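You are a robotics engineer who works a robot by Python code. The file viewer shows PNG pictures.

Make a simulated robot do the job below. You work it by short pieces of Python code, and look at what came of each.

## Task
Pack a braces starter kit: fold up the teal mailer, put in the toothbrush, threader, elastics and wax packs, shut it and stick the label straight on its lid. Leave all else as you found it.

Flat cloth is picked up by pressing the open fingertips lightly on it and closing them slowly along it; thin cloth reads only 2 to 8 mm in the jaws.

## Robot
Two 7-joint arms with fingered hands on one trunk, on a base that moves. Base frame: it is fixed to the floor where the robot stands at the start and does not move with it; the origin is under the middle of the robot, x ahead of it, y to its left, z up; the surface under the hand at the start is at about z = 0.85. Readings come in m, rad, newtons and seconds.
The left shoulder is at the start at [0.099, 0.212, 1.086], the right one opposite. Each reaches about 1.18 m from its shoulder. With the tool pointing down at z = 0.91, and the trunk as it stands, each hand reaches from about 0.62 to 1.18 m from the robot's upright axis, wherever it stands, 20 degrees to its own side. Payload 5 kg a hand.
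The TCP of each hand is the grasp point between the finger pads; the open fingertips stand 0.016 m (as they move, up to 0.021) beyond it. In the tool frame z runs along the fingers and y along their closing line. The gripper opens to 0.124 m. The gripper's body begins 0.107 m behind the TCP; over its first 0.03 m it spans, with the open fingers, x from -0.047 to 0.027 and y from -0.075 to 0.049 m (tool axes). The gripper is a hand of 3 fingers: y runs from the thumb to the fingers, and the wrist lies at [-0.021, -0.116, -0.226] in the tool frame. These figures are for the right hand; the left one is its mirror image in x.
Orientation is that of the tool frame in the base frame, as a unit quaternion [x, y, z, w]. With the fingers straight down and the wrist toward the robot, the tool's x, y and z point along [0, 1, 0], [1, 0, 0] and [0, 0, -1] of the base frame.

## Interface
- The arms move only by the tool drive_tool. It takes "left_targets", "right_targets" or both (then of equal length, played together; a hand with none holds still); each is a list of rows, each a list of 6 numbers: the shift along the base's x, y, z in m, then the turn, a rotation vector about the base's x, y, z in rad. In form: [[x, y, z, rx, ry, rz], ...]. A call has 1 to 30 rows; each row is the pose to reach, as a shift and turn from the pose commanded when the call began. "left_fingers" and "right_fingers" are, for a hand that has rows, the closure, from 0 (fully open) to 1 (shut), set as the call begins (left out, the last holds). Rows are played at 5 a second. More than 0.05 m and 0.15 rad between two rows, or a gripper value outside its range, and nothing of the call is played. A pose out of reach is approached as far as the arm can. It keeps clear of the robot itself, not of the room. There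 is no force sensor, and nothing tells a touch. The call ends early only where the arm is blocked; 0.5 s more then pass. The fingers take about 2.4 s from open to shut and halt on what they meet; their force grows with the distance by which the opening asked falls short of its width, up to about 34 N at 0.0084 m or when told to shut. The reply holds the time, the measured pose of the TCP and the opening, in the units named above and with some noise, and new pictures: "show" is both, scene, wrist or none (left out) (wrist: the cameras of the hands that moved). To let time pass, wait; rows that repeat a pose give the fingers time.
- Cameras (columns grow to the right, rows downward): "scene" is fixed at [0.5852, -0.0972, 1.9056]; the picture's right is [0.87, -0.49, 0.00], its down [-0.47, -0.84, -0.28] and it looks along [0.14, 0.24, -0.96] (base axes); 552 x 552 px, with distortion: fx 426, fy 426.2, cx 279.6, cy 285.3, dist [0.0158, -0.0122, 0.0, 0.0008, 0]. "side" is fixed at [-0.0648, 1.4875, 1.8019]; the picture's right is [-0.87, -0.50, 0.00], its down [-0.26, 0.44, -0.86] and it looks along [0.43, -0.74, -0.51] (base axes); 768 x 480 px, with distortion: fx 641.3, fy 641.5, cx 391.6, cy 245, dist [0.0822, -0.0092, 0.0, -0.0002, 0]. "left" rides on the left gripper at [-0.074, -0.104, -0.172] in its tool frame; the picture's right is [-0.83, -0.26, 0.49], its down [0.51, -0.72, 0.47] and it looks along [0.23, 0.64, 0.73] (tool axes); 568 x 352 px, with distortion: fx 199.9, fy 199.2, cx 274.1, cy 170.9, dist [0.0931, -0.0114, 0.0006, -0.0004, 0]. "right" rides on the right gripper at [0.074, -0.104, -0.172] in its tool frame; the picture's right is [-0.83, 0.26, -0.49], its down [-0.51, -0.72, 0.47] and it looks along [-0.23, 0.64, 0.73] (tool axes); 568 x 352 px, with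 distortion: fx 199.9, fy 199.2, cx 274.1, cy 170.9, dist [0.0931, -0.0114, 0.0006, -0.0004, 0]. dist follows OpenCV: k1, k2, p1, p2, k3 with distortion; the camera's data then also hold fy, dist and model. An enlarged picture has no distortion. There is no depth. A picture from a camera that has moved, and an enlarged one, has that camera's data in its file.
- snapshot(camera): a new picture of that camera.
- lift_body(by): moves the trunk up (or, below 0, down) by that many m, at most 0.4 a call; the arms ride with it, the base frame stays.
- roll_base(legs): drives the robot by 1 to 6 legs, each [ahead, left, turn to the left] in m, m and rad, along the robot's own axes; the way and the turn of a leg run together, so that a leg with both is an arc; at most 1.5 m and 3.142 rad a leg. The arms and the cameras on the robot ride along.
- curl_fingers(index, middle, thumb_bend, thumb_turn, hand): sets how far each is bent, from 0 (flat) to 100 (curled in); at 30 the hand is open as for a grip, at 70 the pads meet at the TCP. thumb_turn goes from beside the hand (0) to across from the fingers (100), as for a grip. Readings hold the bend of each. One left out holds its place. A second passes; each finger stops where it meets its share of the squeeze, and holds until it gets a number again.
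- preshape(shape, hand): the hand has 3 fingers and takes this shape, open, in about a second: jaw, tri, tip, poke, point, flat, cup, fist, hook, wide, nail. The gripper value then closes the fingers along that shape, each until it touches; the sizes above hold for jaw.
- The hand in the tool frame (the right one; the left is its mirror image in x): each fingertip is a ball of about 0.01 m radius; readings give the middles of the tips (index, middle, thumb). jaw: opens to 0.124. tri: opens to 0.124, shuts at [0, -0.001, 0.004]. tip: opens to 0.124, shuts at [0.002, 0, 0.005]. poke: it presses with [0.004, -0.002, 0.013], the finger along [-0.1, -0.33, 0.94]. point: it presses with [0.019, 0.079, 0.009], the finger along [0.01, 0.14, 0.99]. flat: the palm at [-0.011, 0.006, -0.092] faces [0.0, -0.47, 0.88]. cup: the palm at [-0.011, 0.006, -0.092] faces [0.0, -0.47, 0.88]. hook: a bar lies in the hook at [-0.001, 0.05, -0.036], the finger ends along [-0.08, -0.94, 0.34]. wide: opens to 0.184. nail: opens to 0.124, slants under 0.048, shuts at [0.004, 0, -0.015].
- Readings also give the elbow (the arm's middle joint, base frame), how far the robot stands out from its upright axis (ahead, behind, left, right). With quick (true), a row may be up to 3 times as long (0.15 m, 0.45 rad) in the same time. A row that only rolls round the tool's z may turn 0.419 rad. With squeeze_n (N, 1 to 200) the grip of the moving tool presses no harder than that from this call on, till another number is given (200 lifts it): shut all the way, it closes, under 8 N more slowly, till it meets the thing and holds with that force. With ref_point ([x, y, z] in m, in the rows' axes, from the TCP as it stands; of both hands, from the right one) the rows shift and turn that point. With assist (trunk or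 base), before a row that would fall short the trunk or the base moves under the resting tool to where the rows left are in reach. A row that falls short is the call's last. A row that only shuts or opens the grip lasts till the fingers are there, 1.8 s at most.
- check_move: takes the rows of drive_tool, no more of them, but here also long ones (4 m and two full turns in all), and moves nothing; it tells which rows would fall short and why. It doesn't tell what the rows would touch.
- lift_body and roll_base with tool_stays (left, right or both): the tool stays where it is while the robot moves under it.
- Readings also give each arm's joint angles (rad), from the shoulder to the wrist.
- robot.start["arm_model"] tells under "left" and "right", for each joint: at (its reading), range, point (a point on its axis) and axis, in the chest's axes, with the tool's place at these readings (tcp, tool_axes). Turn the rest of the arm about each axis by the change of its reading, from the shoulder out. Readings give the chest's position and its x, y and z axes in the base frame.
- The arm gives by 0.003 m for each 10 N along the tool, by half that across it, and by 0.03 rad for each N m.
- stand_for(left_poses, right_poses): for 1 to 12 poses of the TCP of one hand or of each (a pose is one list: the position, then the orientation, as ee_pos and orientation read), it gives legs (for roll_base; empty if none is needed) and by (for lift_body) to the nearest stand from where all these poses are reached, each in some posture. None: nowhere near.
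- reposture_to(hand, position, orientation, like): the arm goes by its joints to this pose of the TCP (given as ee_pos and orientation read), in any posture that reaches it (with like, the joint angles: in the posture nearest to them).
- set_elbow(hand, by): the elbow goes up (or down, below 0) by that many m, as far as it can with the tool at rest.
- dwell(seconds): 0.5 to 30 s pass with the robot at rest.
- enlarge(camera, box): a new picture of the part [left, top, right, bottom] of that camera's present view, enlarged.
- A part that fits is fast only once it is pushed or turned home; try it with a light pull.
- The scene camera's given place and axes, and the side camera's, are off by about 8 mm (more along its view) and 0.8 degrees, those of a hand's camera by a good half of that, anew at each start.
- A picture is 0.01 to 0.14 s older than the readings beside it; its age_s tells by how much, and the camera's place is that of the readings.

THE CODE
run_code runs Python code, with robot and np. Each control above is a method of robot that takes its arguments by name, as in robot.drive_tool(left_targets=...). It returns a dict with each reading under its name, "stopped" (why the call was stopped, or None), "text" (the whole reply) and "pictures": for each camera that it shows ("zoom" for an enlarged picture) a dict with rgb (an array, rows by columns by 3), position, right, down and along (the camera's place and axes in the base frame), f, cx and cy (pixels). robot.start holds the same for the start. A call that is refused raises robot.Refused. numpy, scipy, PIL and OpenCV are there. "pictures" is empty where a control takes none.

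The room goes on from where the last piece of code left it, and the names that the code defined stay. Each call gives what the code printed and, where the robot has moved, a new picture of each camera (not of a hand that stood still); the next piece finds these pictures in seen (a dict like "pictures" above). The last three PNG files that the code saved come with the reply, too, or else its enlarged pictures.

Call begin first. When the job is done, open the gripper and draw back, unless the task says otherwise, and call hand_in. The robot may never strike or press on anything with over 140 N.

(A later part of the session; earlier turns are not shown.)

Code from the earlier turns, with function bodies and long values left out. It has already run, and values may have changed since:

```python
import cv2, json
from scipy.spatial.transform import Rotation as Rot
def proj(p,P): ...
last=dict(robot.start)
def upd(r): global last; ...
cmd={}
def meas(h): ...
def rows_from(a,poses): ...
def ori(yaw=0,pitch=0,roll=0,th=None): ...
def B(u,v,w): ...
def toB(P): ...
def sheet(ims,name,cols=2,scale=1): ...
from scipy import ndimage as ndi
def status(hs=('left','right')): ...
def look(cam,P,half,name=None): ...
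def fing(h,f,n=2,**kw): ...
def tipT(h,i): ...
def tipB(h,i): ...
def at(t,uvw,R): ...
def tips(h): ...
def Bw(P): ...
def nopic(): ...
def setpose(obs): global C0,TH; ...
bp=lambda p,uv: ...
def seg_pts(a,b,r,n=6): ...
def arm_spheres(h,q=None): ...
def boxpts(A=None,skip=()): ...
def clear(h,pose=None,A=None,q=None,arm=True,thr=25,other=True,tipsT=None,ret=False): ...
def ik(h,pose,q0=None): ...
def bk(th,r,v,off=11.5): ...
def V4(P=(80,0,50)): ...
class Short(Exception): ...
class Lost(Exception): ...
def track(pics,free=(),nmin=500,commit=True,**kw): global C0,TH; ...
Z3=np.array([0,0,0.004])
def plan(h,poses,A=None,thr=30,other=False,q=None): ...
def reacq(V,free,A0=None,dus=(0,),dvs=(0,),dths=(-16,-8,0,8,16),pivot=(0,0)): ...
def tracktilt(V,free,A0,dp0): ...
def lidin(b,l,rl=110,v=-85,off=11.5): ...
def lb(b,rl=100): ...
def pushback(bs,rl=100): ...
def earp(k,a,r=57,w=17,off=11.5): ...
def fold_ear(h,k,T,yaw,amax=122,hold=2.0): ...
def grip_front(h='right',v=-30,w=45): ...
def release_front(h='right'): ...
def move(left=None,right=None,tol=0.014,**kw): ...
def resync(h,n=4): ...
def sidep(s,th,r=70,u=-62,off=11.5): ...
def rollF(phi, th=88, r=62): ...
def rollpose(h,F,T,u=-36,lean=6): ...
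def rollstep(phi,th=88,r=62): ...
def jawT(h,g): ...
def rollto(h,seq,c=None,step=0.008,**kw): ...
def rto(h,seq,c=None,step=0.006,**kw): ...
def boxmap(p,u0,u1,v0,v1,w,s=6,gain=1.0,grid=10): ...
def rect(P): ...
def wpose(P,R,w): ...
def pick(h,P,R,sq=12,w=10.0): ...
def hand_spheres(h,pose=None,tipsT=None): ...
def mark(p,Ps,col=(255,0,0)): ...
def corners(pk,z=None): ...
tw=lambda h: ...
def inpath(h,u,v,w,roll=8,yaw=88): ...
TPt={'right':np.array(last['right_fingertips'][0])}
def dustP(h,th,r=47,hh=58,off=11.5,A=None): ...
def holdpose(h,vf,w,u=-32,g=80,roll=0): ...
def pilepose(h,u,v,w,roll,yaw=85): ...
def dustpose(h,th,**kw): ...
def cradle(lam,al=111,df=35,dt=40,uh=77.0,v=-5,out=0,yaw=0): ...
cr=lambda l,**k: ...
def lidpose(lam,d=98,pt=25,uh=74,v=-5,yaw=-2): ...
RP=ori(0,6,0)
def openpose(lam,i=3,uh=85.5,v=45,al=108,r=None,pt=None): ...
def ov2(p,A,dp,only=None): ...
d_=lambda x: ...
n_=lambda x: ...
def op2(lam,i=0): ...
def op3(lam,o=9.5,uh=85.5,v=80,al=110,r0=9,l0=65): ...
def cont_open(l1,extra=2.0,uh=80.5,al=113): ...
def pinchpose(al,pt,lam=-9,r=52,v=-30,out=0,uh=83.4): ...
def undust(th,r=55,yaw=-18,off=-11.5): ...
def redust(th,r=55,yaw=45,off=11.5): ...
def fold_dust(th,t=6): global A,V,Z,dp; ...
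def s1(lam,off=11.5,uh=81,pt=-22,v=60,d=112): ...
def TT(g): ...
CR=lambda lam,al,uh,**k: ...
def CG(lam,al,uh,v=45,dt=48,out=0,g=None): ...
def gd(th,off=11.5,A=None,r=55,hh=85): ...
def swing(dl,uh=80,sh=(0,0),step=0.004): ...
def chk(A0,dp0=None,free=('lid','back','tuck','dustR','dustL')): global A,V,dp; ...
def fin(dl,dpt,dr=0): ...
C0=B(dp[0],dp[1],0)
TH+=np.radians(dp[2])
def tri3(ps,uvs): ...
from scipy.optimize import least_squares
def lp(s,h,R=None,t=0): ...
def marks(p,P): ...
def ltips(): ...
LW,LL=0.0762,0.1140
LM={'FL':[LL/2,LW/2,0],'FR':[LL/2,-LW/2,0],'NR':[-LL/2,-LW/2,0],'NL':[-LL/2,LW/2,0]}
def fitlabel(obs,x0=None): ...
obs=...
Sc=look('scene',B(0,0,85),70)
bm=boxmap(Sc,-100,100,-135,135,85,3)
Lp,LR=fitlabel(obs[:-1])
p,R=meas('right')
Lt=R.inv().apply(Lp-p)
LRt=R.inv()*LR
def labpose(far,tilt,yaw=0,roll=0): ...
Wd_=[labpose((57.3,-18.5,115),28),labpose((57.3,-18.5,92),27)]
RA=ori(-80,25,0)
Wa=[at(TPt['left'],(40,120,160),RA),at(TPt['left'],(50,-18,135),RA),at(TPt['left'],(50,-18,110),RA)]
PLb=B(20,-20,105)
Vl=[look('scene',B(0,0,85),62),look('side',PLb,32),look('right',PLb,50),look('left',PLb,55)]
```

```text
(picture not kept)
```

```python
move(left=at(TPt['left'],(51,-18,100),RA),step=0.003,hold=1,quiet=True); tips('left')
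move(left=at(TPt['left'],(51,-18,95.5),RA),step=0.0015,hold=2,quiet=True); tips('left'); tips('right')
Z=[look('side',PLb,32),look('scene',B(0,0,85),62)]
fing('right',0.9,8,squeeze_n=6); tips('right'); tips('left')
Z+=[look('side',PLb,32),look('scene',B(0,0,85),62)]
sheet(Z,'w.png',2); nopic()
```

```text
left tips [[50.5, -19.3, 102.2], [64.6, 93.0, 128.8], [37.5, 29.8, 115.1]] bend [29.0, 100.0, 99.0, 87.0]
left tips [[50.4, -19.9, 96.6], [63.3, 93.0, 122.4], [36.3, 29.7, 109.0]] bend [28.0, 100.0, 99.0, 87.0]
right tips [[-24.6, -8.4, 133.0], [-25.2, -30.9, 134.5], [-32.2, -16.7, 118.0]] bend [71.0, 70.0, 71.0, 100.0]
right tips [[-21.3, -8.1, 139.4], [-21.7, -31.3, 141.3], [-34.7, -16.5, 111.1]] bend [66.0, 66.0, 65.0, 100.0]
left tips [[48.8, -20.1, 97.0], [63.3, 93.0, 122.3], [36.2, 29.8, 108.9]] bend [28.0, 100.0, 99.0, 87.0]
at 1762 s; pictures: scene, right, left, side, w.png, n.png
```

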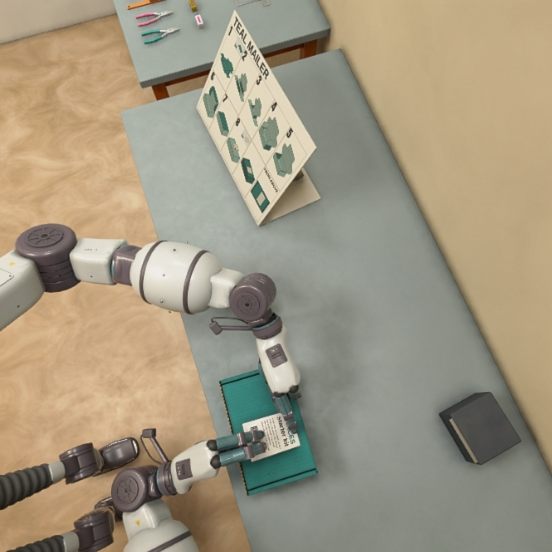

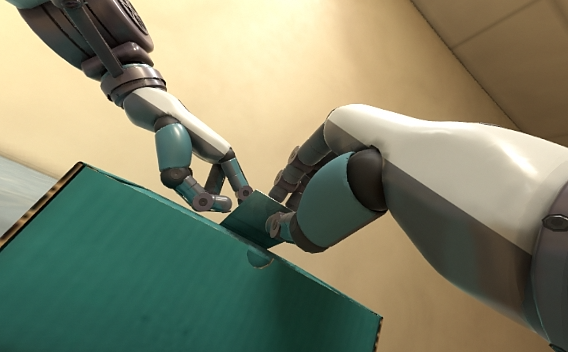

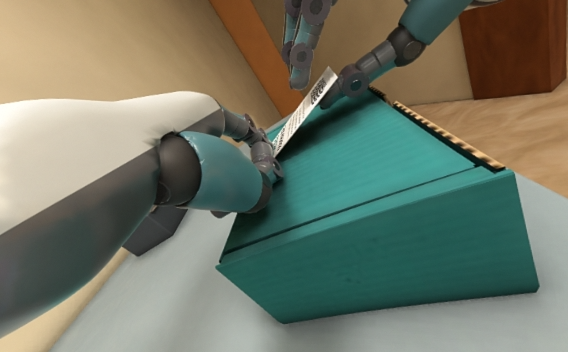

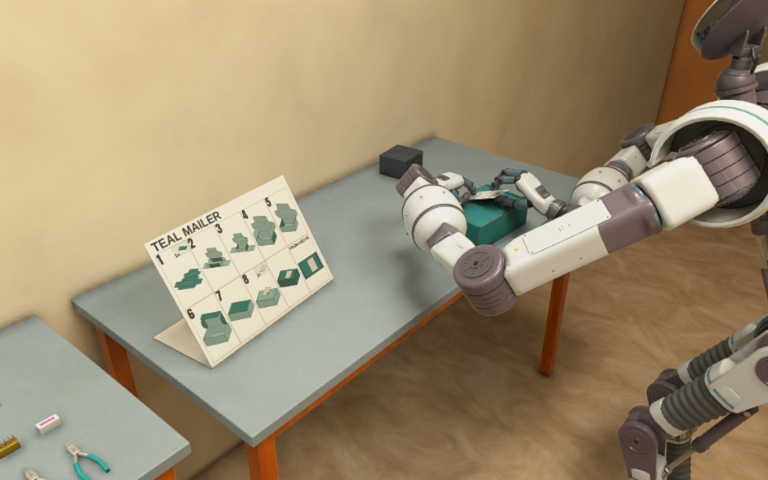

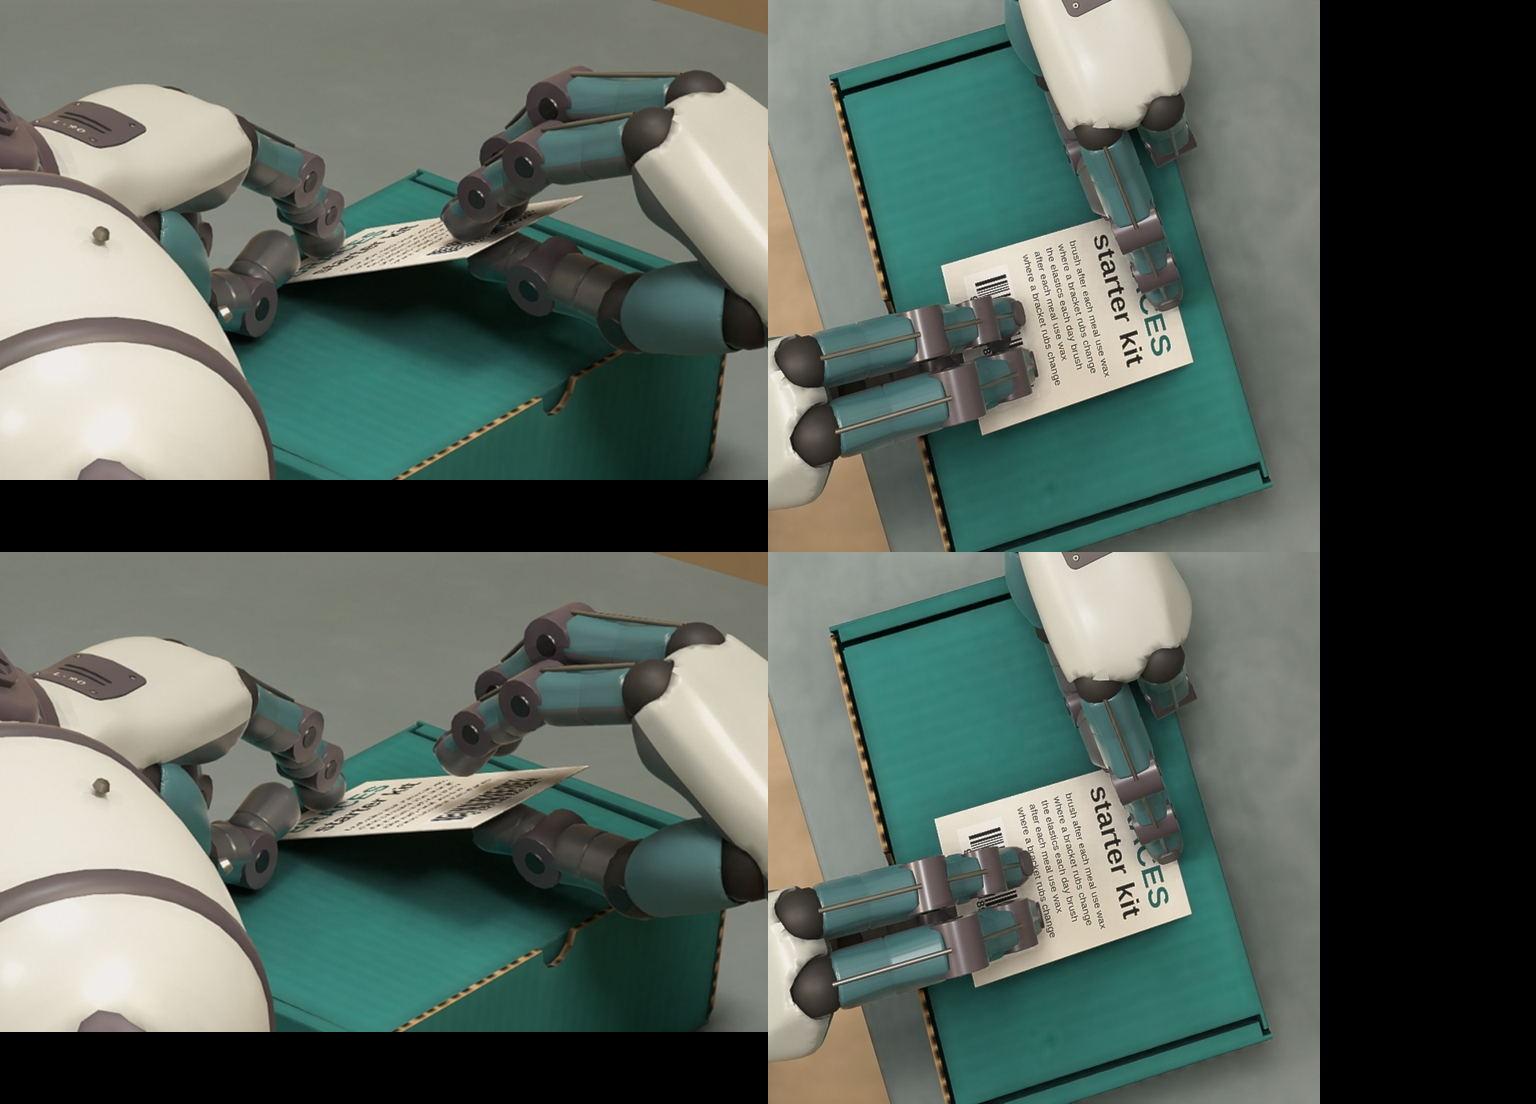

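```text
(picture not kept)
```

```python
move(left=at(TPt['left'],(51,-18,93),RA),step=0.0015,hold=1,quiet=True); tips('left')
p,R=cmd['right']; eu=B(1000,0,0)-C0
move(right=[(p-0.008*eu-[0,0,0.003],R),(p-0.016*eu-[0,0,0.007],R)],left=[at(TPt['left'],(51,-18,92.3),RA),at(TPt['left'],(51,-18,91.5),RA)],step=0.002,hold=1,quiet=True); tips('right'); tips('left')
Z=[look('side',PLb,32),look('scene',B(0,0,85),62)]
move(right=[(p-0.028*eu-[0,0,0.010],R),(p-0.042*eu-[0,0,0.010],R)],left=[at(TPt['left'],(51,-18,90.5),RA),at(TPt['left'],(51,-18,90),RA)],step=0.002,hold=2,quiet=True); tips('right'); tips('left')
Z+=[look('side',PLb,32),look('scene',B(0,0,85),62)]
sheet(Z,'w.png',2); nopic()
```

```text
left tips [[51.8, -18.3, 95.5], [65.6, 93.9, 120.8], [38.5, 30.6, 107.4]] bend [28.0, 100.0, 99.0, 87.0]
right tips [[-38.5, -9.9, 131.2], [-38.8, -33.2, 133.1], [-51.8, -18.3, 102.9]] bend [66.0, 66.0, 65.0, 100.0]
left tips [[51.2, -16.9, 94.0], [65.4, 94.3, 120.4], [39.8, 31.1, 106.4]] bend [28.0, 100.0, 100.0, 86.0]
right tips [[-63.4, -9.4, 129.7], [-63.7, -32.6, 131.6], [-76.7, -17.8, 101.4]] bend [66.0, 66.0, 65.0, 100.0]
left tips [[50.3, -19.0, 92.8], [64.8, 92.2, 119.2], [38.6, 27.3, 105.9]] bend [28.0, 100.0, 100.0, 87.0]
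at 1769 s; pictures: scene, right, left, side, w.png, n.png
```

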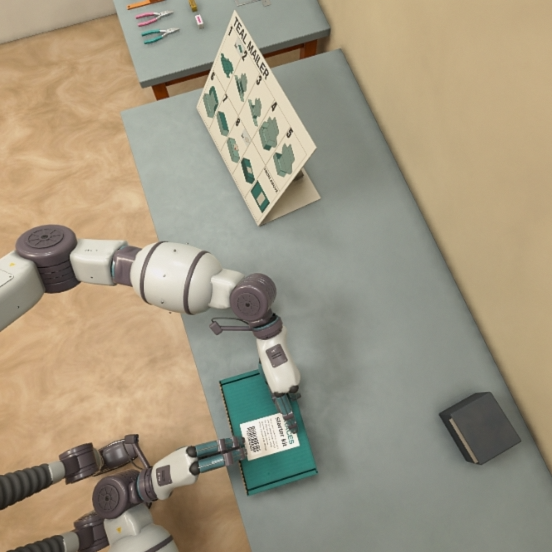

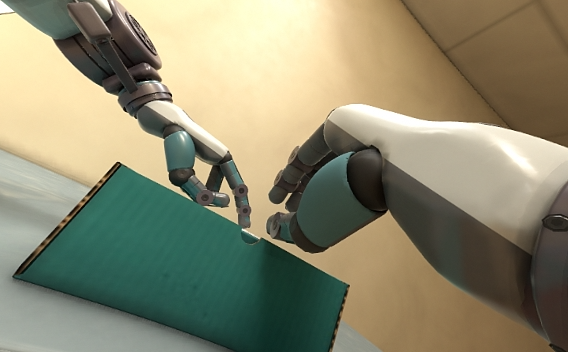

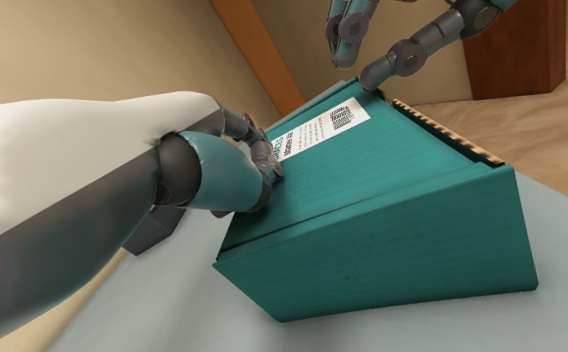

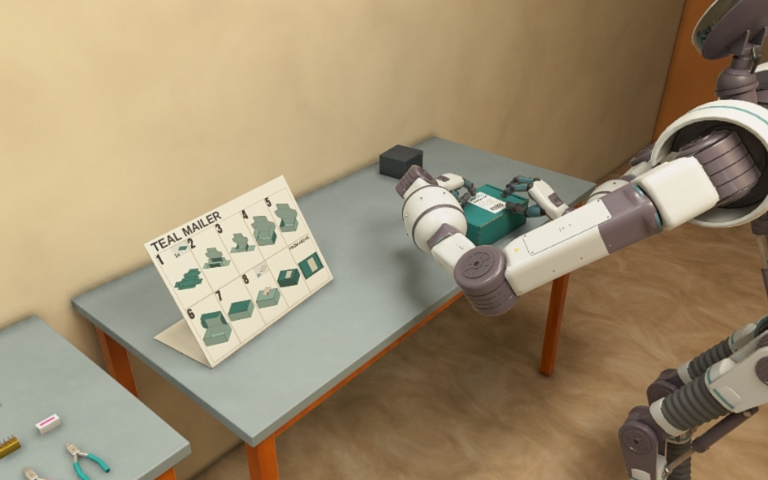

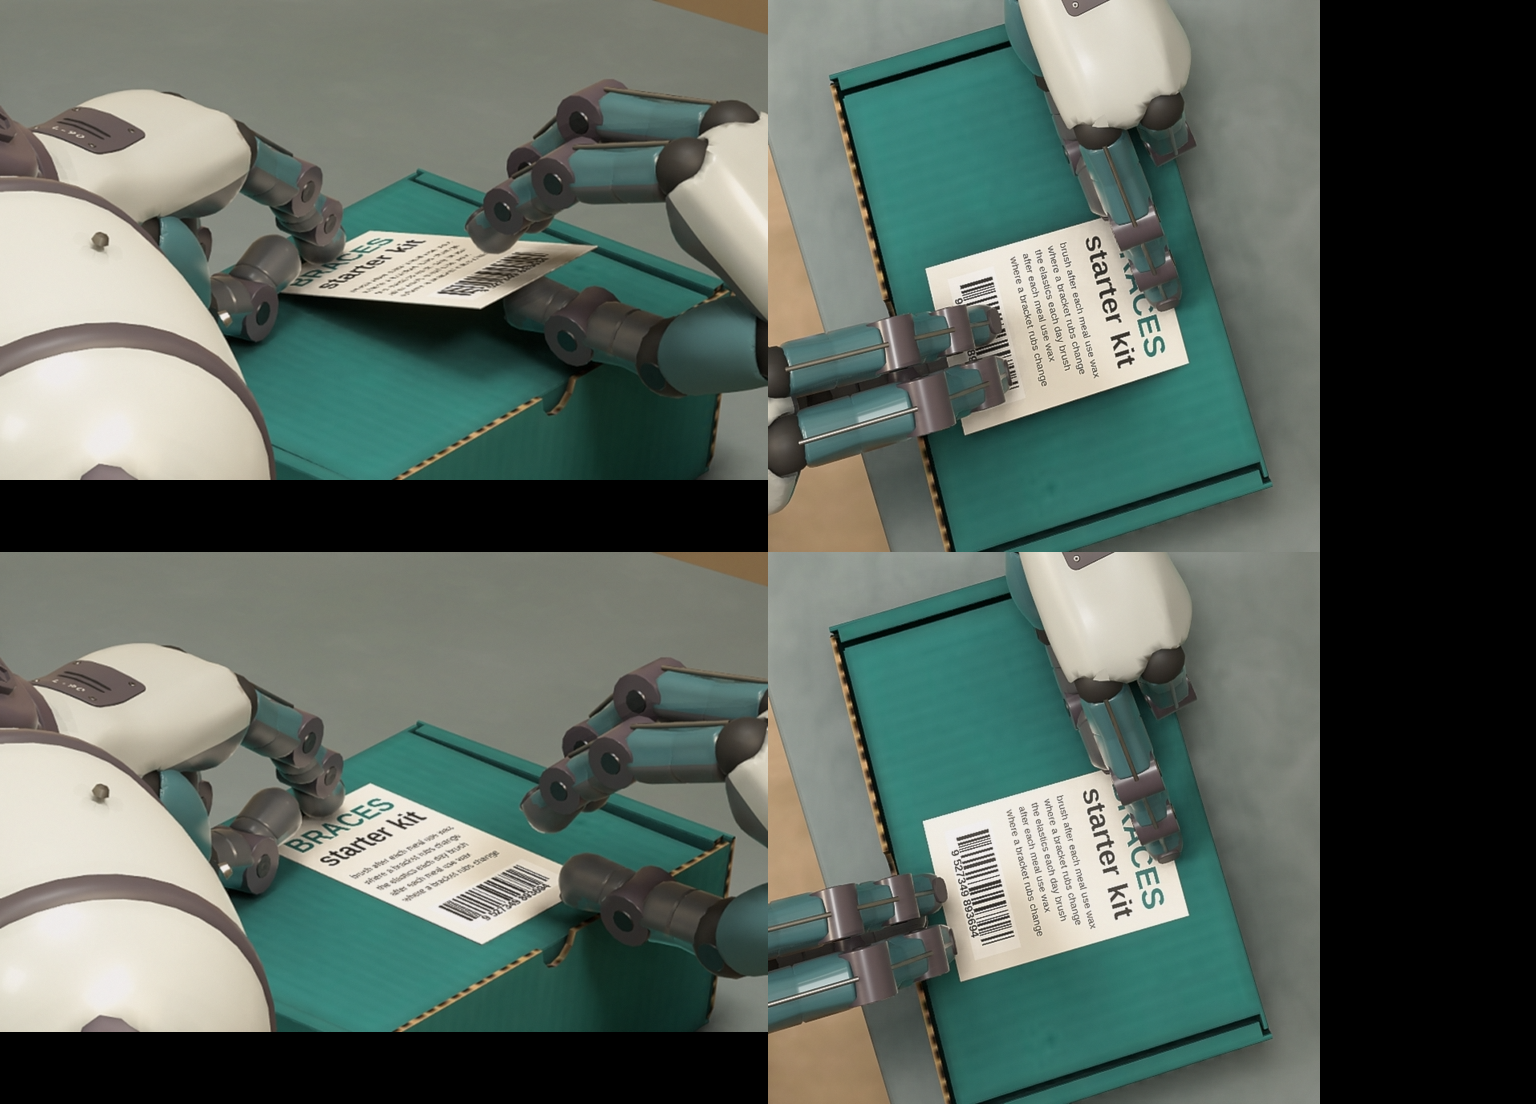

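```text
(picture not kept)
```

```python
p,R=cmd['right']; move(right=[(p-0.03*eu+[0,0,0.03],R),at(Z3,(-130,-110,190),ori(0,45,0))],step=0.01,rstep=0.06,quiet=True)
def labmeas(show=True):
    Sc=look('scene',B(0,0,85),66); s=4; u1,v1=100,135
    us=np.arange(u1,-100,-1/s); vs=np.arange(v1,-135,-1/s); U,Vv=np.meshgrid(us,vs,indexing='ij')
    Wz=85.5-(75-U)*0.035
    uv=proj(Sc,Bw(np.stack([U,Vv,Wz],-1).reshape(-1,3))).reshape(U.shape+(2,)).astype(np.float32)
    im=cv2.remap(np.asarray(Sc['rgb']).astype(np.uint8),uv[...,0],uv[...,1],cv2.INTER_CUBIC); r=im[...,0].astype(float); g=im[...,1].astype(float)
    iu=lambda u:int(round((u1-u)*s)); iv=lambda v:int(round((v1-v)*s))
    def edge(img,fix,rng,lo,hi,sign,axis):
        P=[]
        for a in np.arange(*rng,1.0):
            ln=img[iu(a),iv(hi):iv(lo)] if axis=='v' else img[iu(hi):iu(lo),iv(a)]
            d=sign*ndi.gaussian_filter1d(ln,2,order=1); j=int(d[2:-2].argmax())+2
            if d[j]>2.5: j=j+0.5*(d[j-1]-d[j+1])/(d[j-1]-2*d[j]+d[j+1]); P.append((a,hi-j/s))
        P=np.array(P); k=np.ones(len(P),bool)
        for _ in range(4): c=np.polyfit(P[k,0],P[k,1],1); e=np.abs(np.polyval(c,P[:,0])-P[:,1]); k=e<max(0.25,2*np.median(e))
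        ang=np.degrees(np.arctan(c[0]))*(1 if axis=='v' else -1); print(fix,'at',round(float(np.polyval(c,np.mean(rng))),1),'angle',round(float(ang),2),'n',int(k.sum()))
    edge(r,'label left',(-50,20),10,32,1,'v'); edge(r,'label right',(-50,50),-68,-46,-1,'v'); edge(r,'label near',(-48,12),-68,-50,-1,'u')
    edge(g,'lid right',(-65,65),-111,-103,-1,'v'); edge(g,'lid left',(-65,10),106,114,1,'v'); edge(g,'lid front',(-100,100),-77,-70,-1,'u')
    if show: sheet([im],'v.png',1)
    return im
_=labmeas(); nopic()
```

```text
TEXT: ['right hand out of reach, approached as far as the arm can: row 13 (row 13: joint 4 at its end (1 is at the shoulder); short by 0.006 m and 0.017 rad)']
Traceback (most recent call last):
  File "code224", line 1, in <module>
    p,R=cmd['right']; move(right=[(p-0.03*eu+[0,0,0.03],R),at(Z3,(-130,-110,190),ori(0,45,0))],step=0.01,rstep=0.06,quiet=True)
                      ~~~~^^^^^^^^^^^^^^^^^^^^^^^^^^^^^^^^^^^^^^^^^^^^^^^^^^^^^^^^^^^^^^^^^^^^^^^^^^^^^^^^^^^^^^^^^^^^^^^^^^^^^
  File "code71", line 7, in move
    if any('short' in l or 'out of reach' in l for l in extra): sync(hs); raise Short('short')
                                                                          ^^^^^^^^^^^^^^^^^^^^
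Short: short
at 1772 s; pictures: scene, right, side
```

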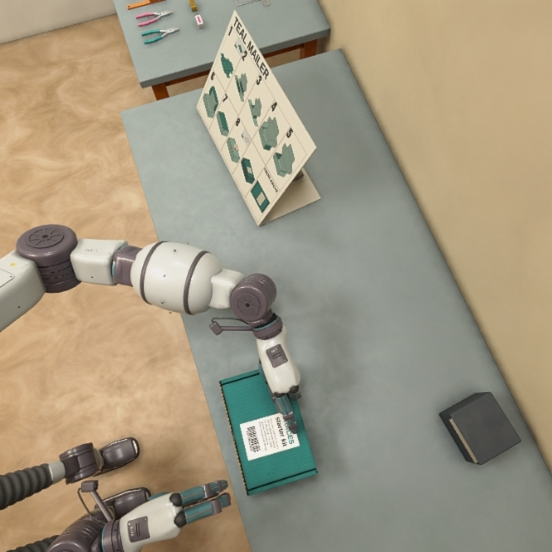

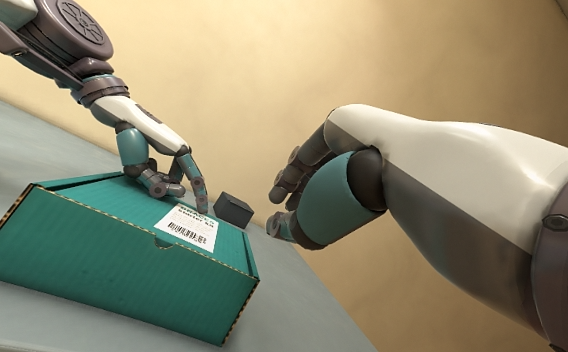

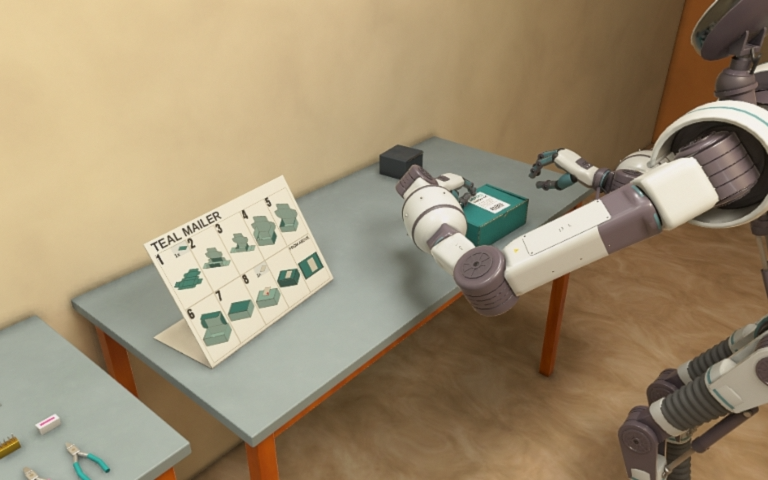

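```python
def labmeas(show=True):
    Sc=look('scene',B(0,0,85),66); s=4; u1,v1=100,135
    us=np.arange(u1,-100,-1/s); vs=np.arange(v1,-135,-1/s); U,Vv=np.meshgrid(us,vs,indexing='ij')
    Wz=85.5-(75-U)*0.035
    uv=proj(Sc,Bw(np.stack([U,Vv,Wz],-1).reshape(-1,3))).reshape(U.shape+(2,)).astype(np.float32)
    im=cv2.remap(np.asarray(Sc['rgb']).astype(np.uint8),uv[...,0],uv[...,1],cv2.INTER_CUBIC); r=im[...,0].astype(float); g=im[...,1].astype(float)
    iu=lambda u:int(round((u1-u)*s)); iv=lambda v:int(round((v1-v)*s))
    def edge(img,fix,rng,lo,hi,sign,axis):
        P=[]
        for a in np.arange(*rng,1.0):
            ln=img[iu(a),iv(hi):iv(lo)] if axis=='v' else img[iu(hi):iu(lo),iv(a)]
            d=sign*ndi.gaussian_filter1d(ln,2,order=1); j=int(d[2:-2].argmax())+2
            if d[j]>2.5: j=j+0.5*(d[j-1]-d[j+1])/(d[j-1]-2*d[j]+d[j+1]); P.append((a,hi-j/s))
        if len(P)<8: print(fix,'not seen'); return
        P=np.array(P); k=np.ones(len(P),bool)
        for _ in range(4): c=np.polyfit(P[k,0],P[k,1],1); e=np.abs(np.polyval(c,P[:,0])-P[:,1]); k=e<max(0.25,2*np.median(e))
        ang=np.degrees(np.arctan(c[0]))*(1 if axis=='v' else -1); print(fix,'at',round(float(np.polyval(c,np.mean(rng))),1),'angle',round(float(ang),2),'n',int(k.sum()))
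    edge(r,'label left',(-50,20),10,32,1,'v'); edge(r,'label right',(-50,50),-68,-46,-1,'v'); edge(r,'label near',(-48,12),-68,-52,-1,'u')
    edge(g,'lid right',(-65,65),-111,-103,-1,'v'); edge(g,'lid left',(-65,10),106,114,1,'v'); edge(g,'lid front',(-100,100),-77,-70,-1,'u')
    if show: sheet([im],'v.png',1)
    return im
_=labmeas(); nopic()
```

```text
label left at 20.7 angle -0.97 n 70
label right at -55.8 angle -0.93 n 100
label near at -58.6 angle -0.99 n 60
lid right at -108.4 angle 0.16 n 130
lid left at 112.6 angle -0.04 n 75
lid front at -75.2 angle 0.05 n 200
at 1772 s; pictures: v.png, n.png
```

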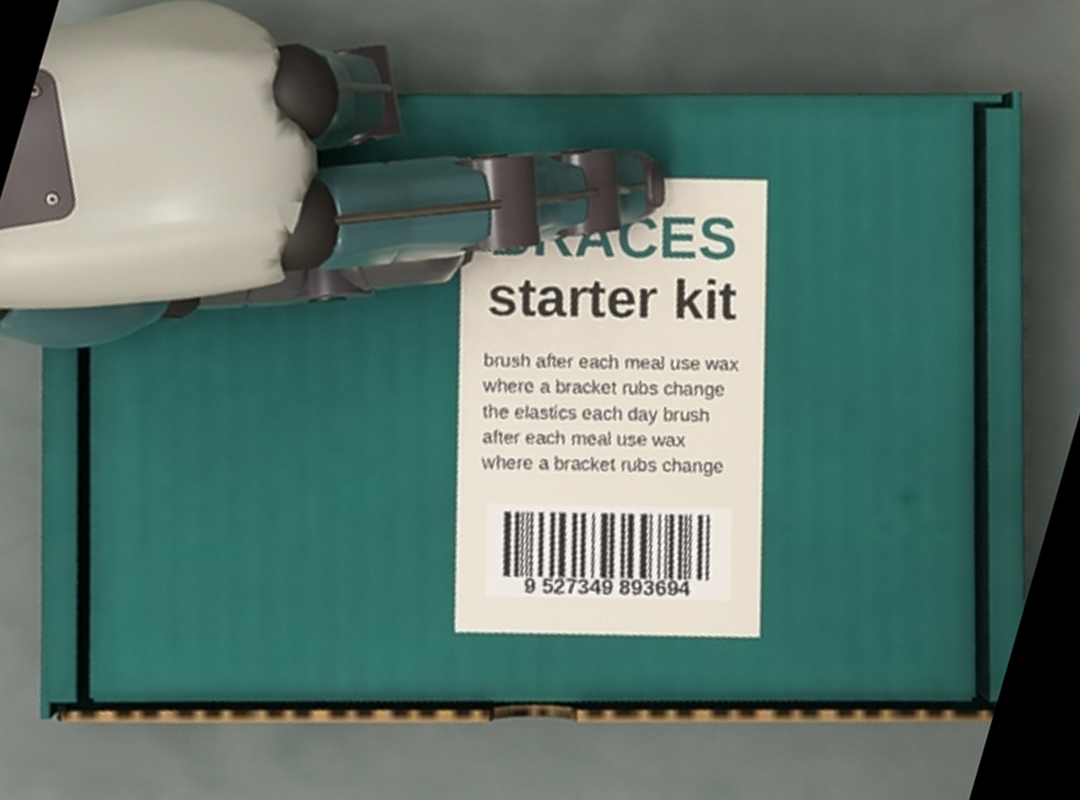

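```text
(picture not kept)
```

```python
move(right=at(Z3,(-85,-70,175),ori(0,25,0)),step=0.012,rstep=0.06,quiet=True)
fing('right',1.0,8,squeeze_n=200)
RP=ori(0,8,0)
def press(u,v,depth=5,t=1.5,pre=True):
    w0=93-(31-u)*0.07
    move(right=[at(Z3,(u,v,w0+16),RP)],step=0.012,rstep=0.06,hold=1,quiet=True)
    move(right=[at(Z3,(u,v,w0+3),RP),at(Z3,(u,v,w0-depth),RP)],step=0.003,hold=1,quiet=True); upd(robot.dwell(seconds=t))
    p,R=meas('right'); print((u,v),'give',np.round(toB(p)-toB(cmd['right'][0]),1),'index',np.round(tipB('right',0),1))
    move(right=[at(Z3,(u,v,w0+16),RP)],step=0.005,quiet=True)
plan('right',[at(Z3,(-35,-20,104),RP),at(Z3,(-35,-20,84),RP)],thr=25,other=True)
press(-35,-20)
_=labmeas(False)
move(left=[at(TPt['left'],(51,-18,112),RA)],step=0.004,quiet=True)
move(left=[at(TPt['left'],(30,120,165),RA),at(TPt['left'],(-40,240,190),ori(-70,30,0))],step=0.015,rstep=0.06,quiet=True)
sheet([look('side',B(0,-10,85),45),look('scene',B(0,0,85),66)],'w.png',2); nopic()
```

```text
TEXT: ['right hand out of reach, approached as far as the arm can: row 2 (row 2: joint 4 at its end (1 is at the shoulder); short by 0.004 m and 0.07 rad)']
Traceback (most recent call last):
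  File "code226", line 1, in <module>
    move(right=at(Z3,(-85,-70,175),ori(0,25,0)),step=0.012,rstep=0.06,quiet=True)
    ~~~~^^^^^^^^^^^^^^^^^^^^^^^^^^^^^^^^^^^^^^^^^^^^^^^^^^^^^^^^^^^^^^^^^^^^^^^^^
  File "code71", line 7, in move
    if any('short' in l or 'out of reach' in l for l in extra): sync(hs); raise Short('short')
                                                                          ^^^^^^^^^^^^^^^^^^^^
Short: short
at 1773 s; pictures: scene, right, side
```

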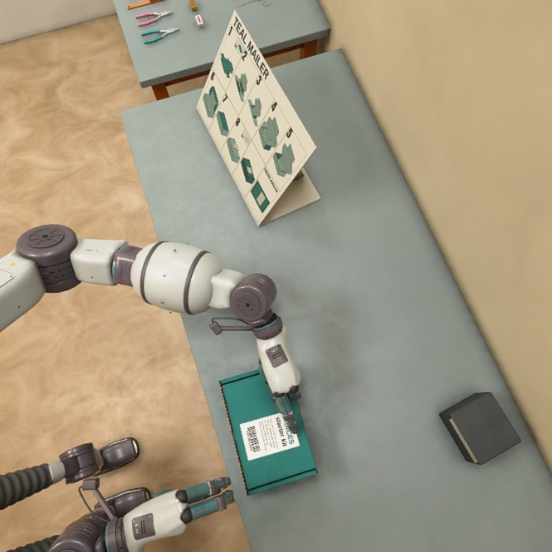

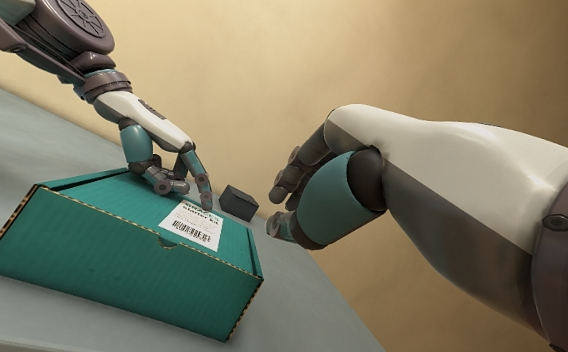

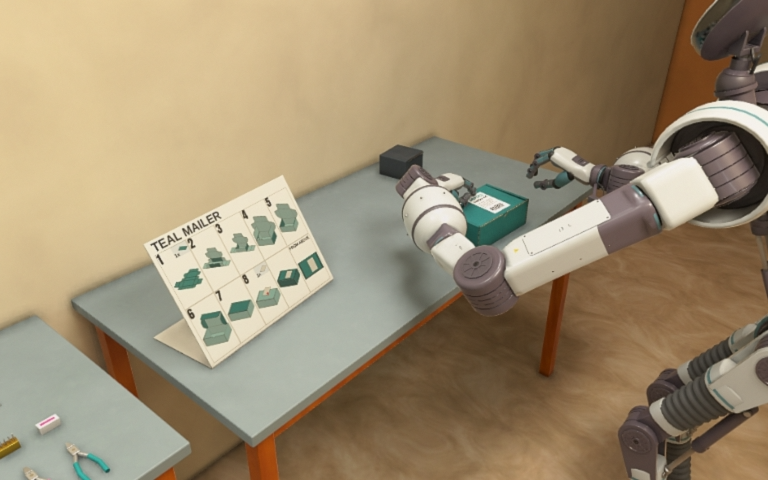

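```python
status(['right'])
p,R=cmd['right']
Wp=[(p+0.07*eu+[0,0,0.005],R),at(Z3,(-35,-70,180),ori(0,25,0)),at(Z3,(-35,-30,140),ori(0,8,0))]
plan('right',Wp,thr=30,other=True)
print(robot.check_move(right_targets=rows_from(cmd['right'],Wp))['text'][:400])
```

```text
R B [-116.   -77.9  177. ] err [0. 0. 0.] rot [0. 0. 0.] gap 0.0108 q [ 1.18  0.71 -1.46  2.51 -0.66 -1.76  1.36] elbow [-313. -532.  164.]
0 [ 1.25  0.72 -1.38  2.4  -0.54 -1.64  1.4 ] 0.0 right clear: 
1 [ 1.33  0.66 -1.16  2.36  0.09 -1.73  1.29] 0.0 right clear: 
2 [ 1.34  0.54 -1.1   2.2   0.37 -1.8   1.25] 0.0 right clear: 
every row is in reach
right fingertips at the last pose, as now bent (base frame): [[0.529, -0.135, 0.992], [0.525, -0.158, 0.992], [0.496, -0.136, 0.988]]
at 1773 s; pictures: scene, side
```

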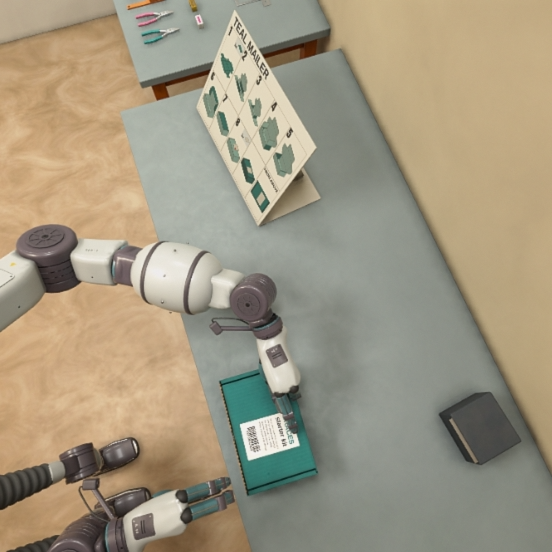

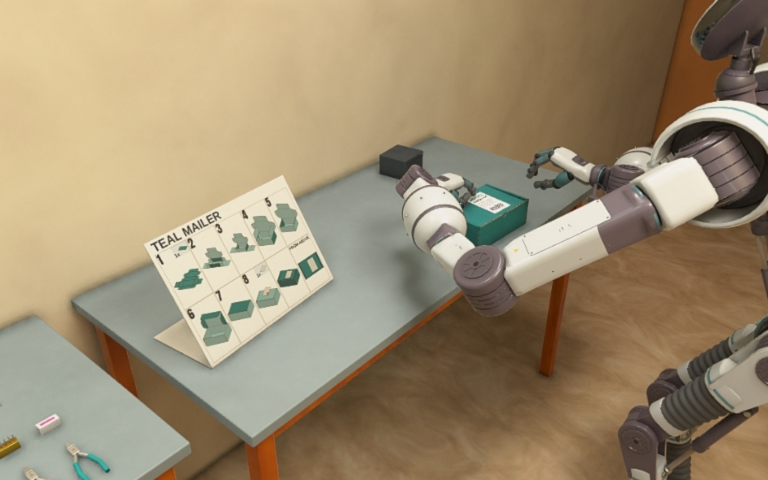

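```python
move(right=Wp[:2],step=0.012,rstep=0.06,quiet=True)
fing('right',1.0,8,squeeze_n=200)
RP=ori(0,14,0)
def press(u,v,depth=5,t=1.5):
    w0=93-(31-u)*0.07
    move(right=[at(Z3,(u,v,w0+18),RP)],step=0.012,rstep=0.06,hold=1,quiet=True)
    move(right=[at(Z3,(u,v,w0+5),RP),at(Z3,(u,v,w0-depth),RP)],step=0.003,hold=1,quiet=True); upd(robot.dwell(seconds=t))
    p,R=meas('right'); print((u,v),'give',np.round(toB(p)-toB(cmd['right'][0]),1),'tips w',[round(float(tipB('right',i)[2]),1) for i in range(3)])
    move(right=[at(Z3,(u,v,w0+18),RP)],step=0.005,quiet=True)
plan('right',[at(Z3,(-36,-22,106),RP),at(Z3,(-36,-22,84),RP)],thr=30,other=True)
assert not [c for c in clear('right',at(Z3,(-36,-22,84),RP),arm=False,thr=8,ret=True) if 'other' in c[2]]
press(-36,-22)
move(left=[at(TPt['left'],(51,-18,112),RA)],step=0.004,quiet=True)
move(left=[at(TPt['left'],(45,120,165),RA),at(TPt['left'],(-40,240,190),ori(-70,30,0))],step=0.015,rstep=0.06,quiet=True)
sheet([look('side',B(0,-10,85),45),look('scene',B(0,0,85),66)],'w.png',2); nopic()
```

```text
0 [ 1.28  0.55 -1.19  2.21  0.18 -1.73  1.3 ] 0.0 right clear: thumb-lid:12 index-lid:14 middle-lid:14
1 [ 1.26  0.55 -1.21  2.19  0.15 -1.7   1.31] 0.0 right clear: thumb-lid:-9 index-lid:-8 middle-lid:-7 thumb-tuck:16 thumb-front:18 index-tuck:27
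(-36, -22) give [-1.1  0.6  8.7] tips w [93.5, 94.0, 96.8]
at 1795 s; pictures: scene, right, left, side, w.png, n.png
```

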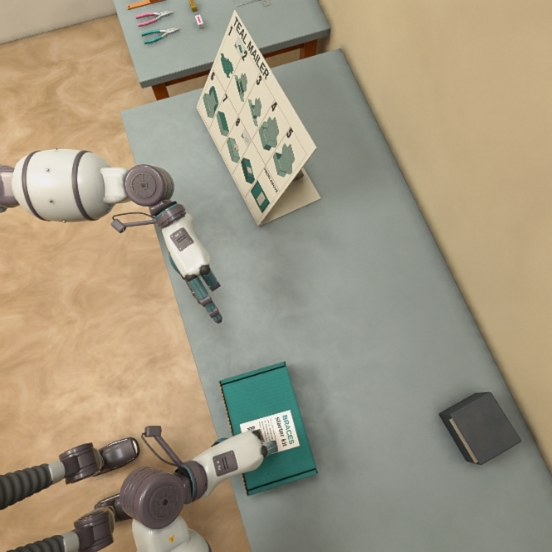

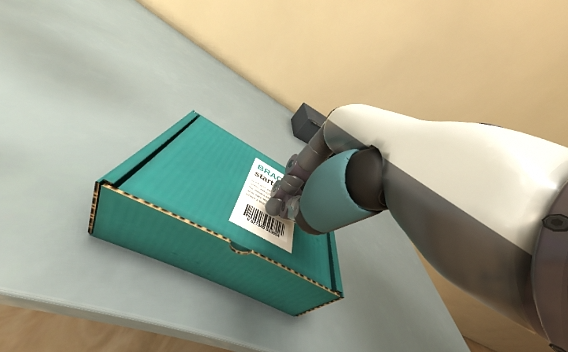

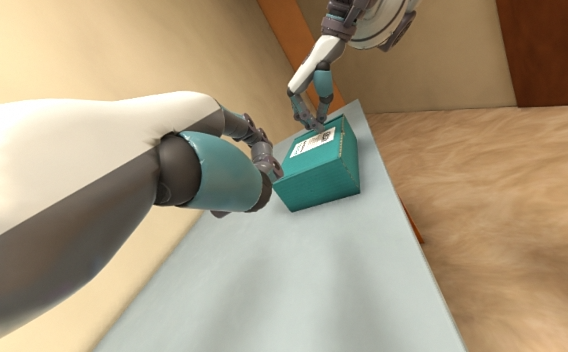

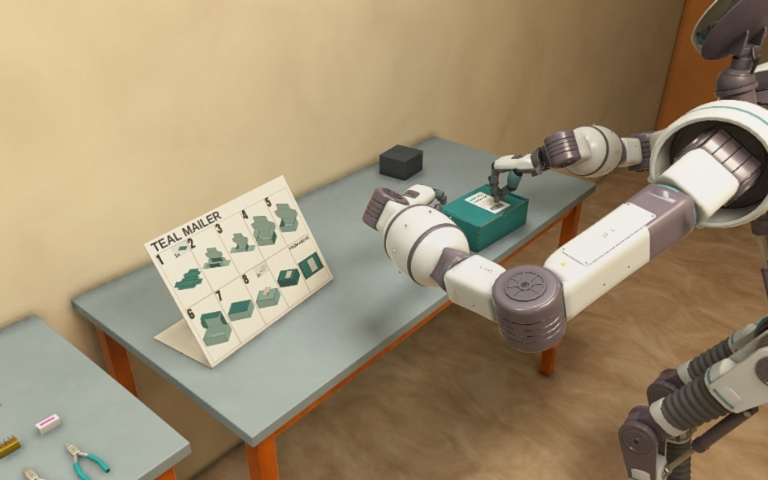

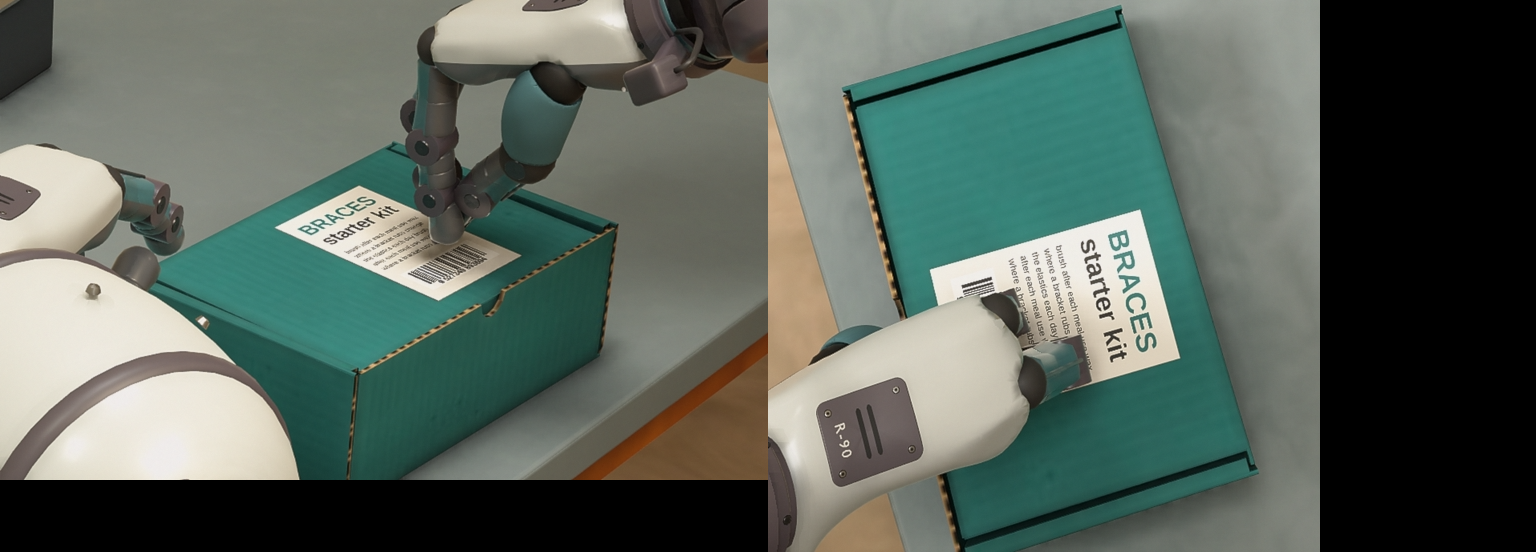

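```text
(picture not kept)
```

```python
def press(u,v,w=89.5,t=1.0):
    move(right=[at(Z3,(u,v,110),RP)],step=0.012,rstep=0.06,hold=1,quiet=True)
    move(right=[at(Z3,(u,v,98),RP),at(Z3,(u,v,w),RP)],step=0.003,hold=1,quiet=True); upd(robot.dwell(seconds=t))
    p,R=meas('right'); print((u,v),'give',np.round(toB(p)-toB(cmd['right'][0]),1),'tips w',[round(float(tipB('right',i)[2]),1) for i in range(3)])
    move(right=[at(Z3,(u,v,110),RP)],step=0.005,quiet=True)
for u,v in ((-2,-20),(38,-20),(38,0),(38,-38),(0,-38),(-42,-38),(-42,0),(0,0)): press(u,v)
move(right=at(Z3,(0,-200,200),ori(0,20,0)),step=0.015,rstep=0.06,quiet=True)
_=labmeas(); sheet([look('side',B(0,-10,70),45),look('right',B(0,-10,70),110),look('left',B(0,-10,70),60)],'w.png',2); nopic()
```

```text
(-2, -20) give [-1.1  1.2  3.6] tips w [94.5, 93.5, 99.1]
(38, -20) give [-1.9  0.5  4.3] tips w [94.9, 94.9, 101.7]
(38, 0) give [-1.9 -0.6  4.5] tips w [96.2, 94.8, 101.8]
(38, -38) give [-1.  -0.4  4.7] tips w [96.5, 95.7, 101.9]
(0, -38) give [-1.1  0.4  5.1] tips w [96.9, 95.4, 102.2]
(-42, -38) give [-0.1 -0.2  3.2] tips w [95.0, 93.4, 100.3]
(-42, 0) give [-0.4 -0.3  3.6] tips w [95.4, 93.9, 100.7]
(0, 0) give [-1.5  1.   5.5] tips w [97.3, 95.8, 102.8]
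label left at 20.8 angle -0.97 n 70
label right at -55.8 angle -0.93 n 100
label near at -59.0 angle -0.99 n 60
lid right at -108.3 angle 0.16 n 130
lid left at 112.7 angle -0.04 n 75
lid front at -75.5 angle 0.06 n 199
at 1846 s; pictures: scene, right, side, v.png, w.png, n.png
```

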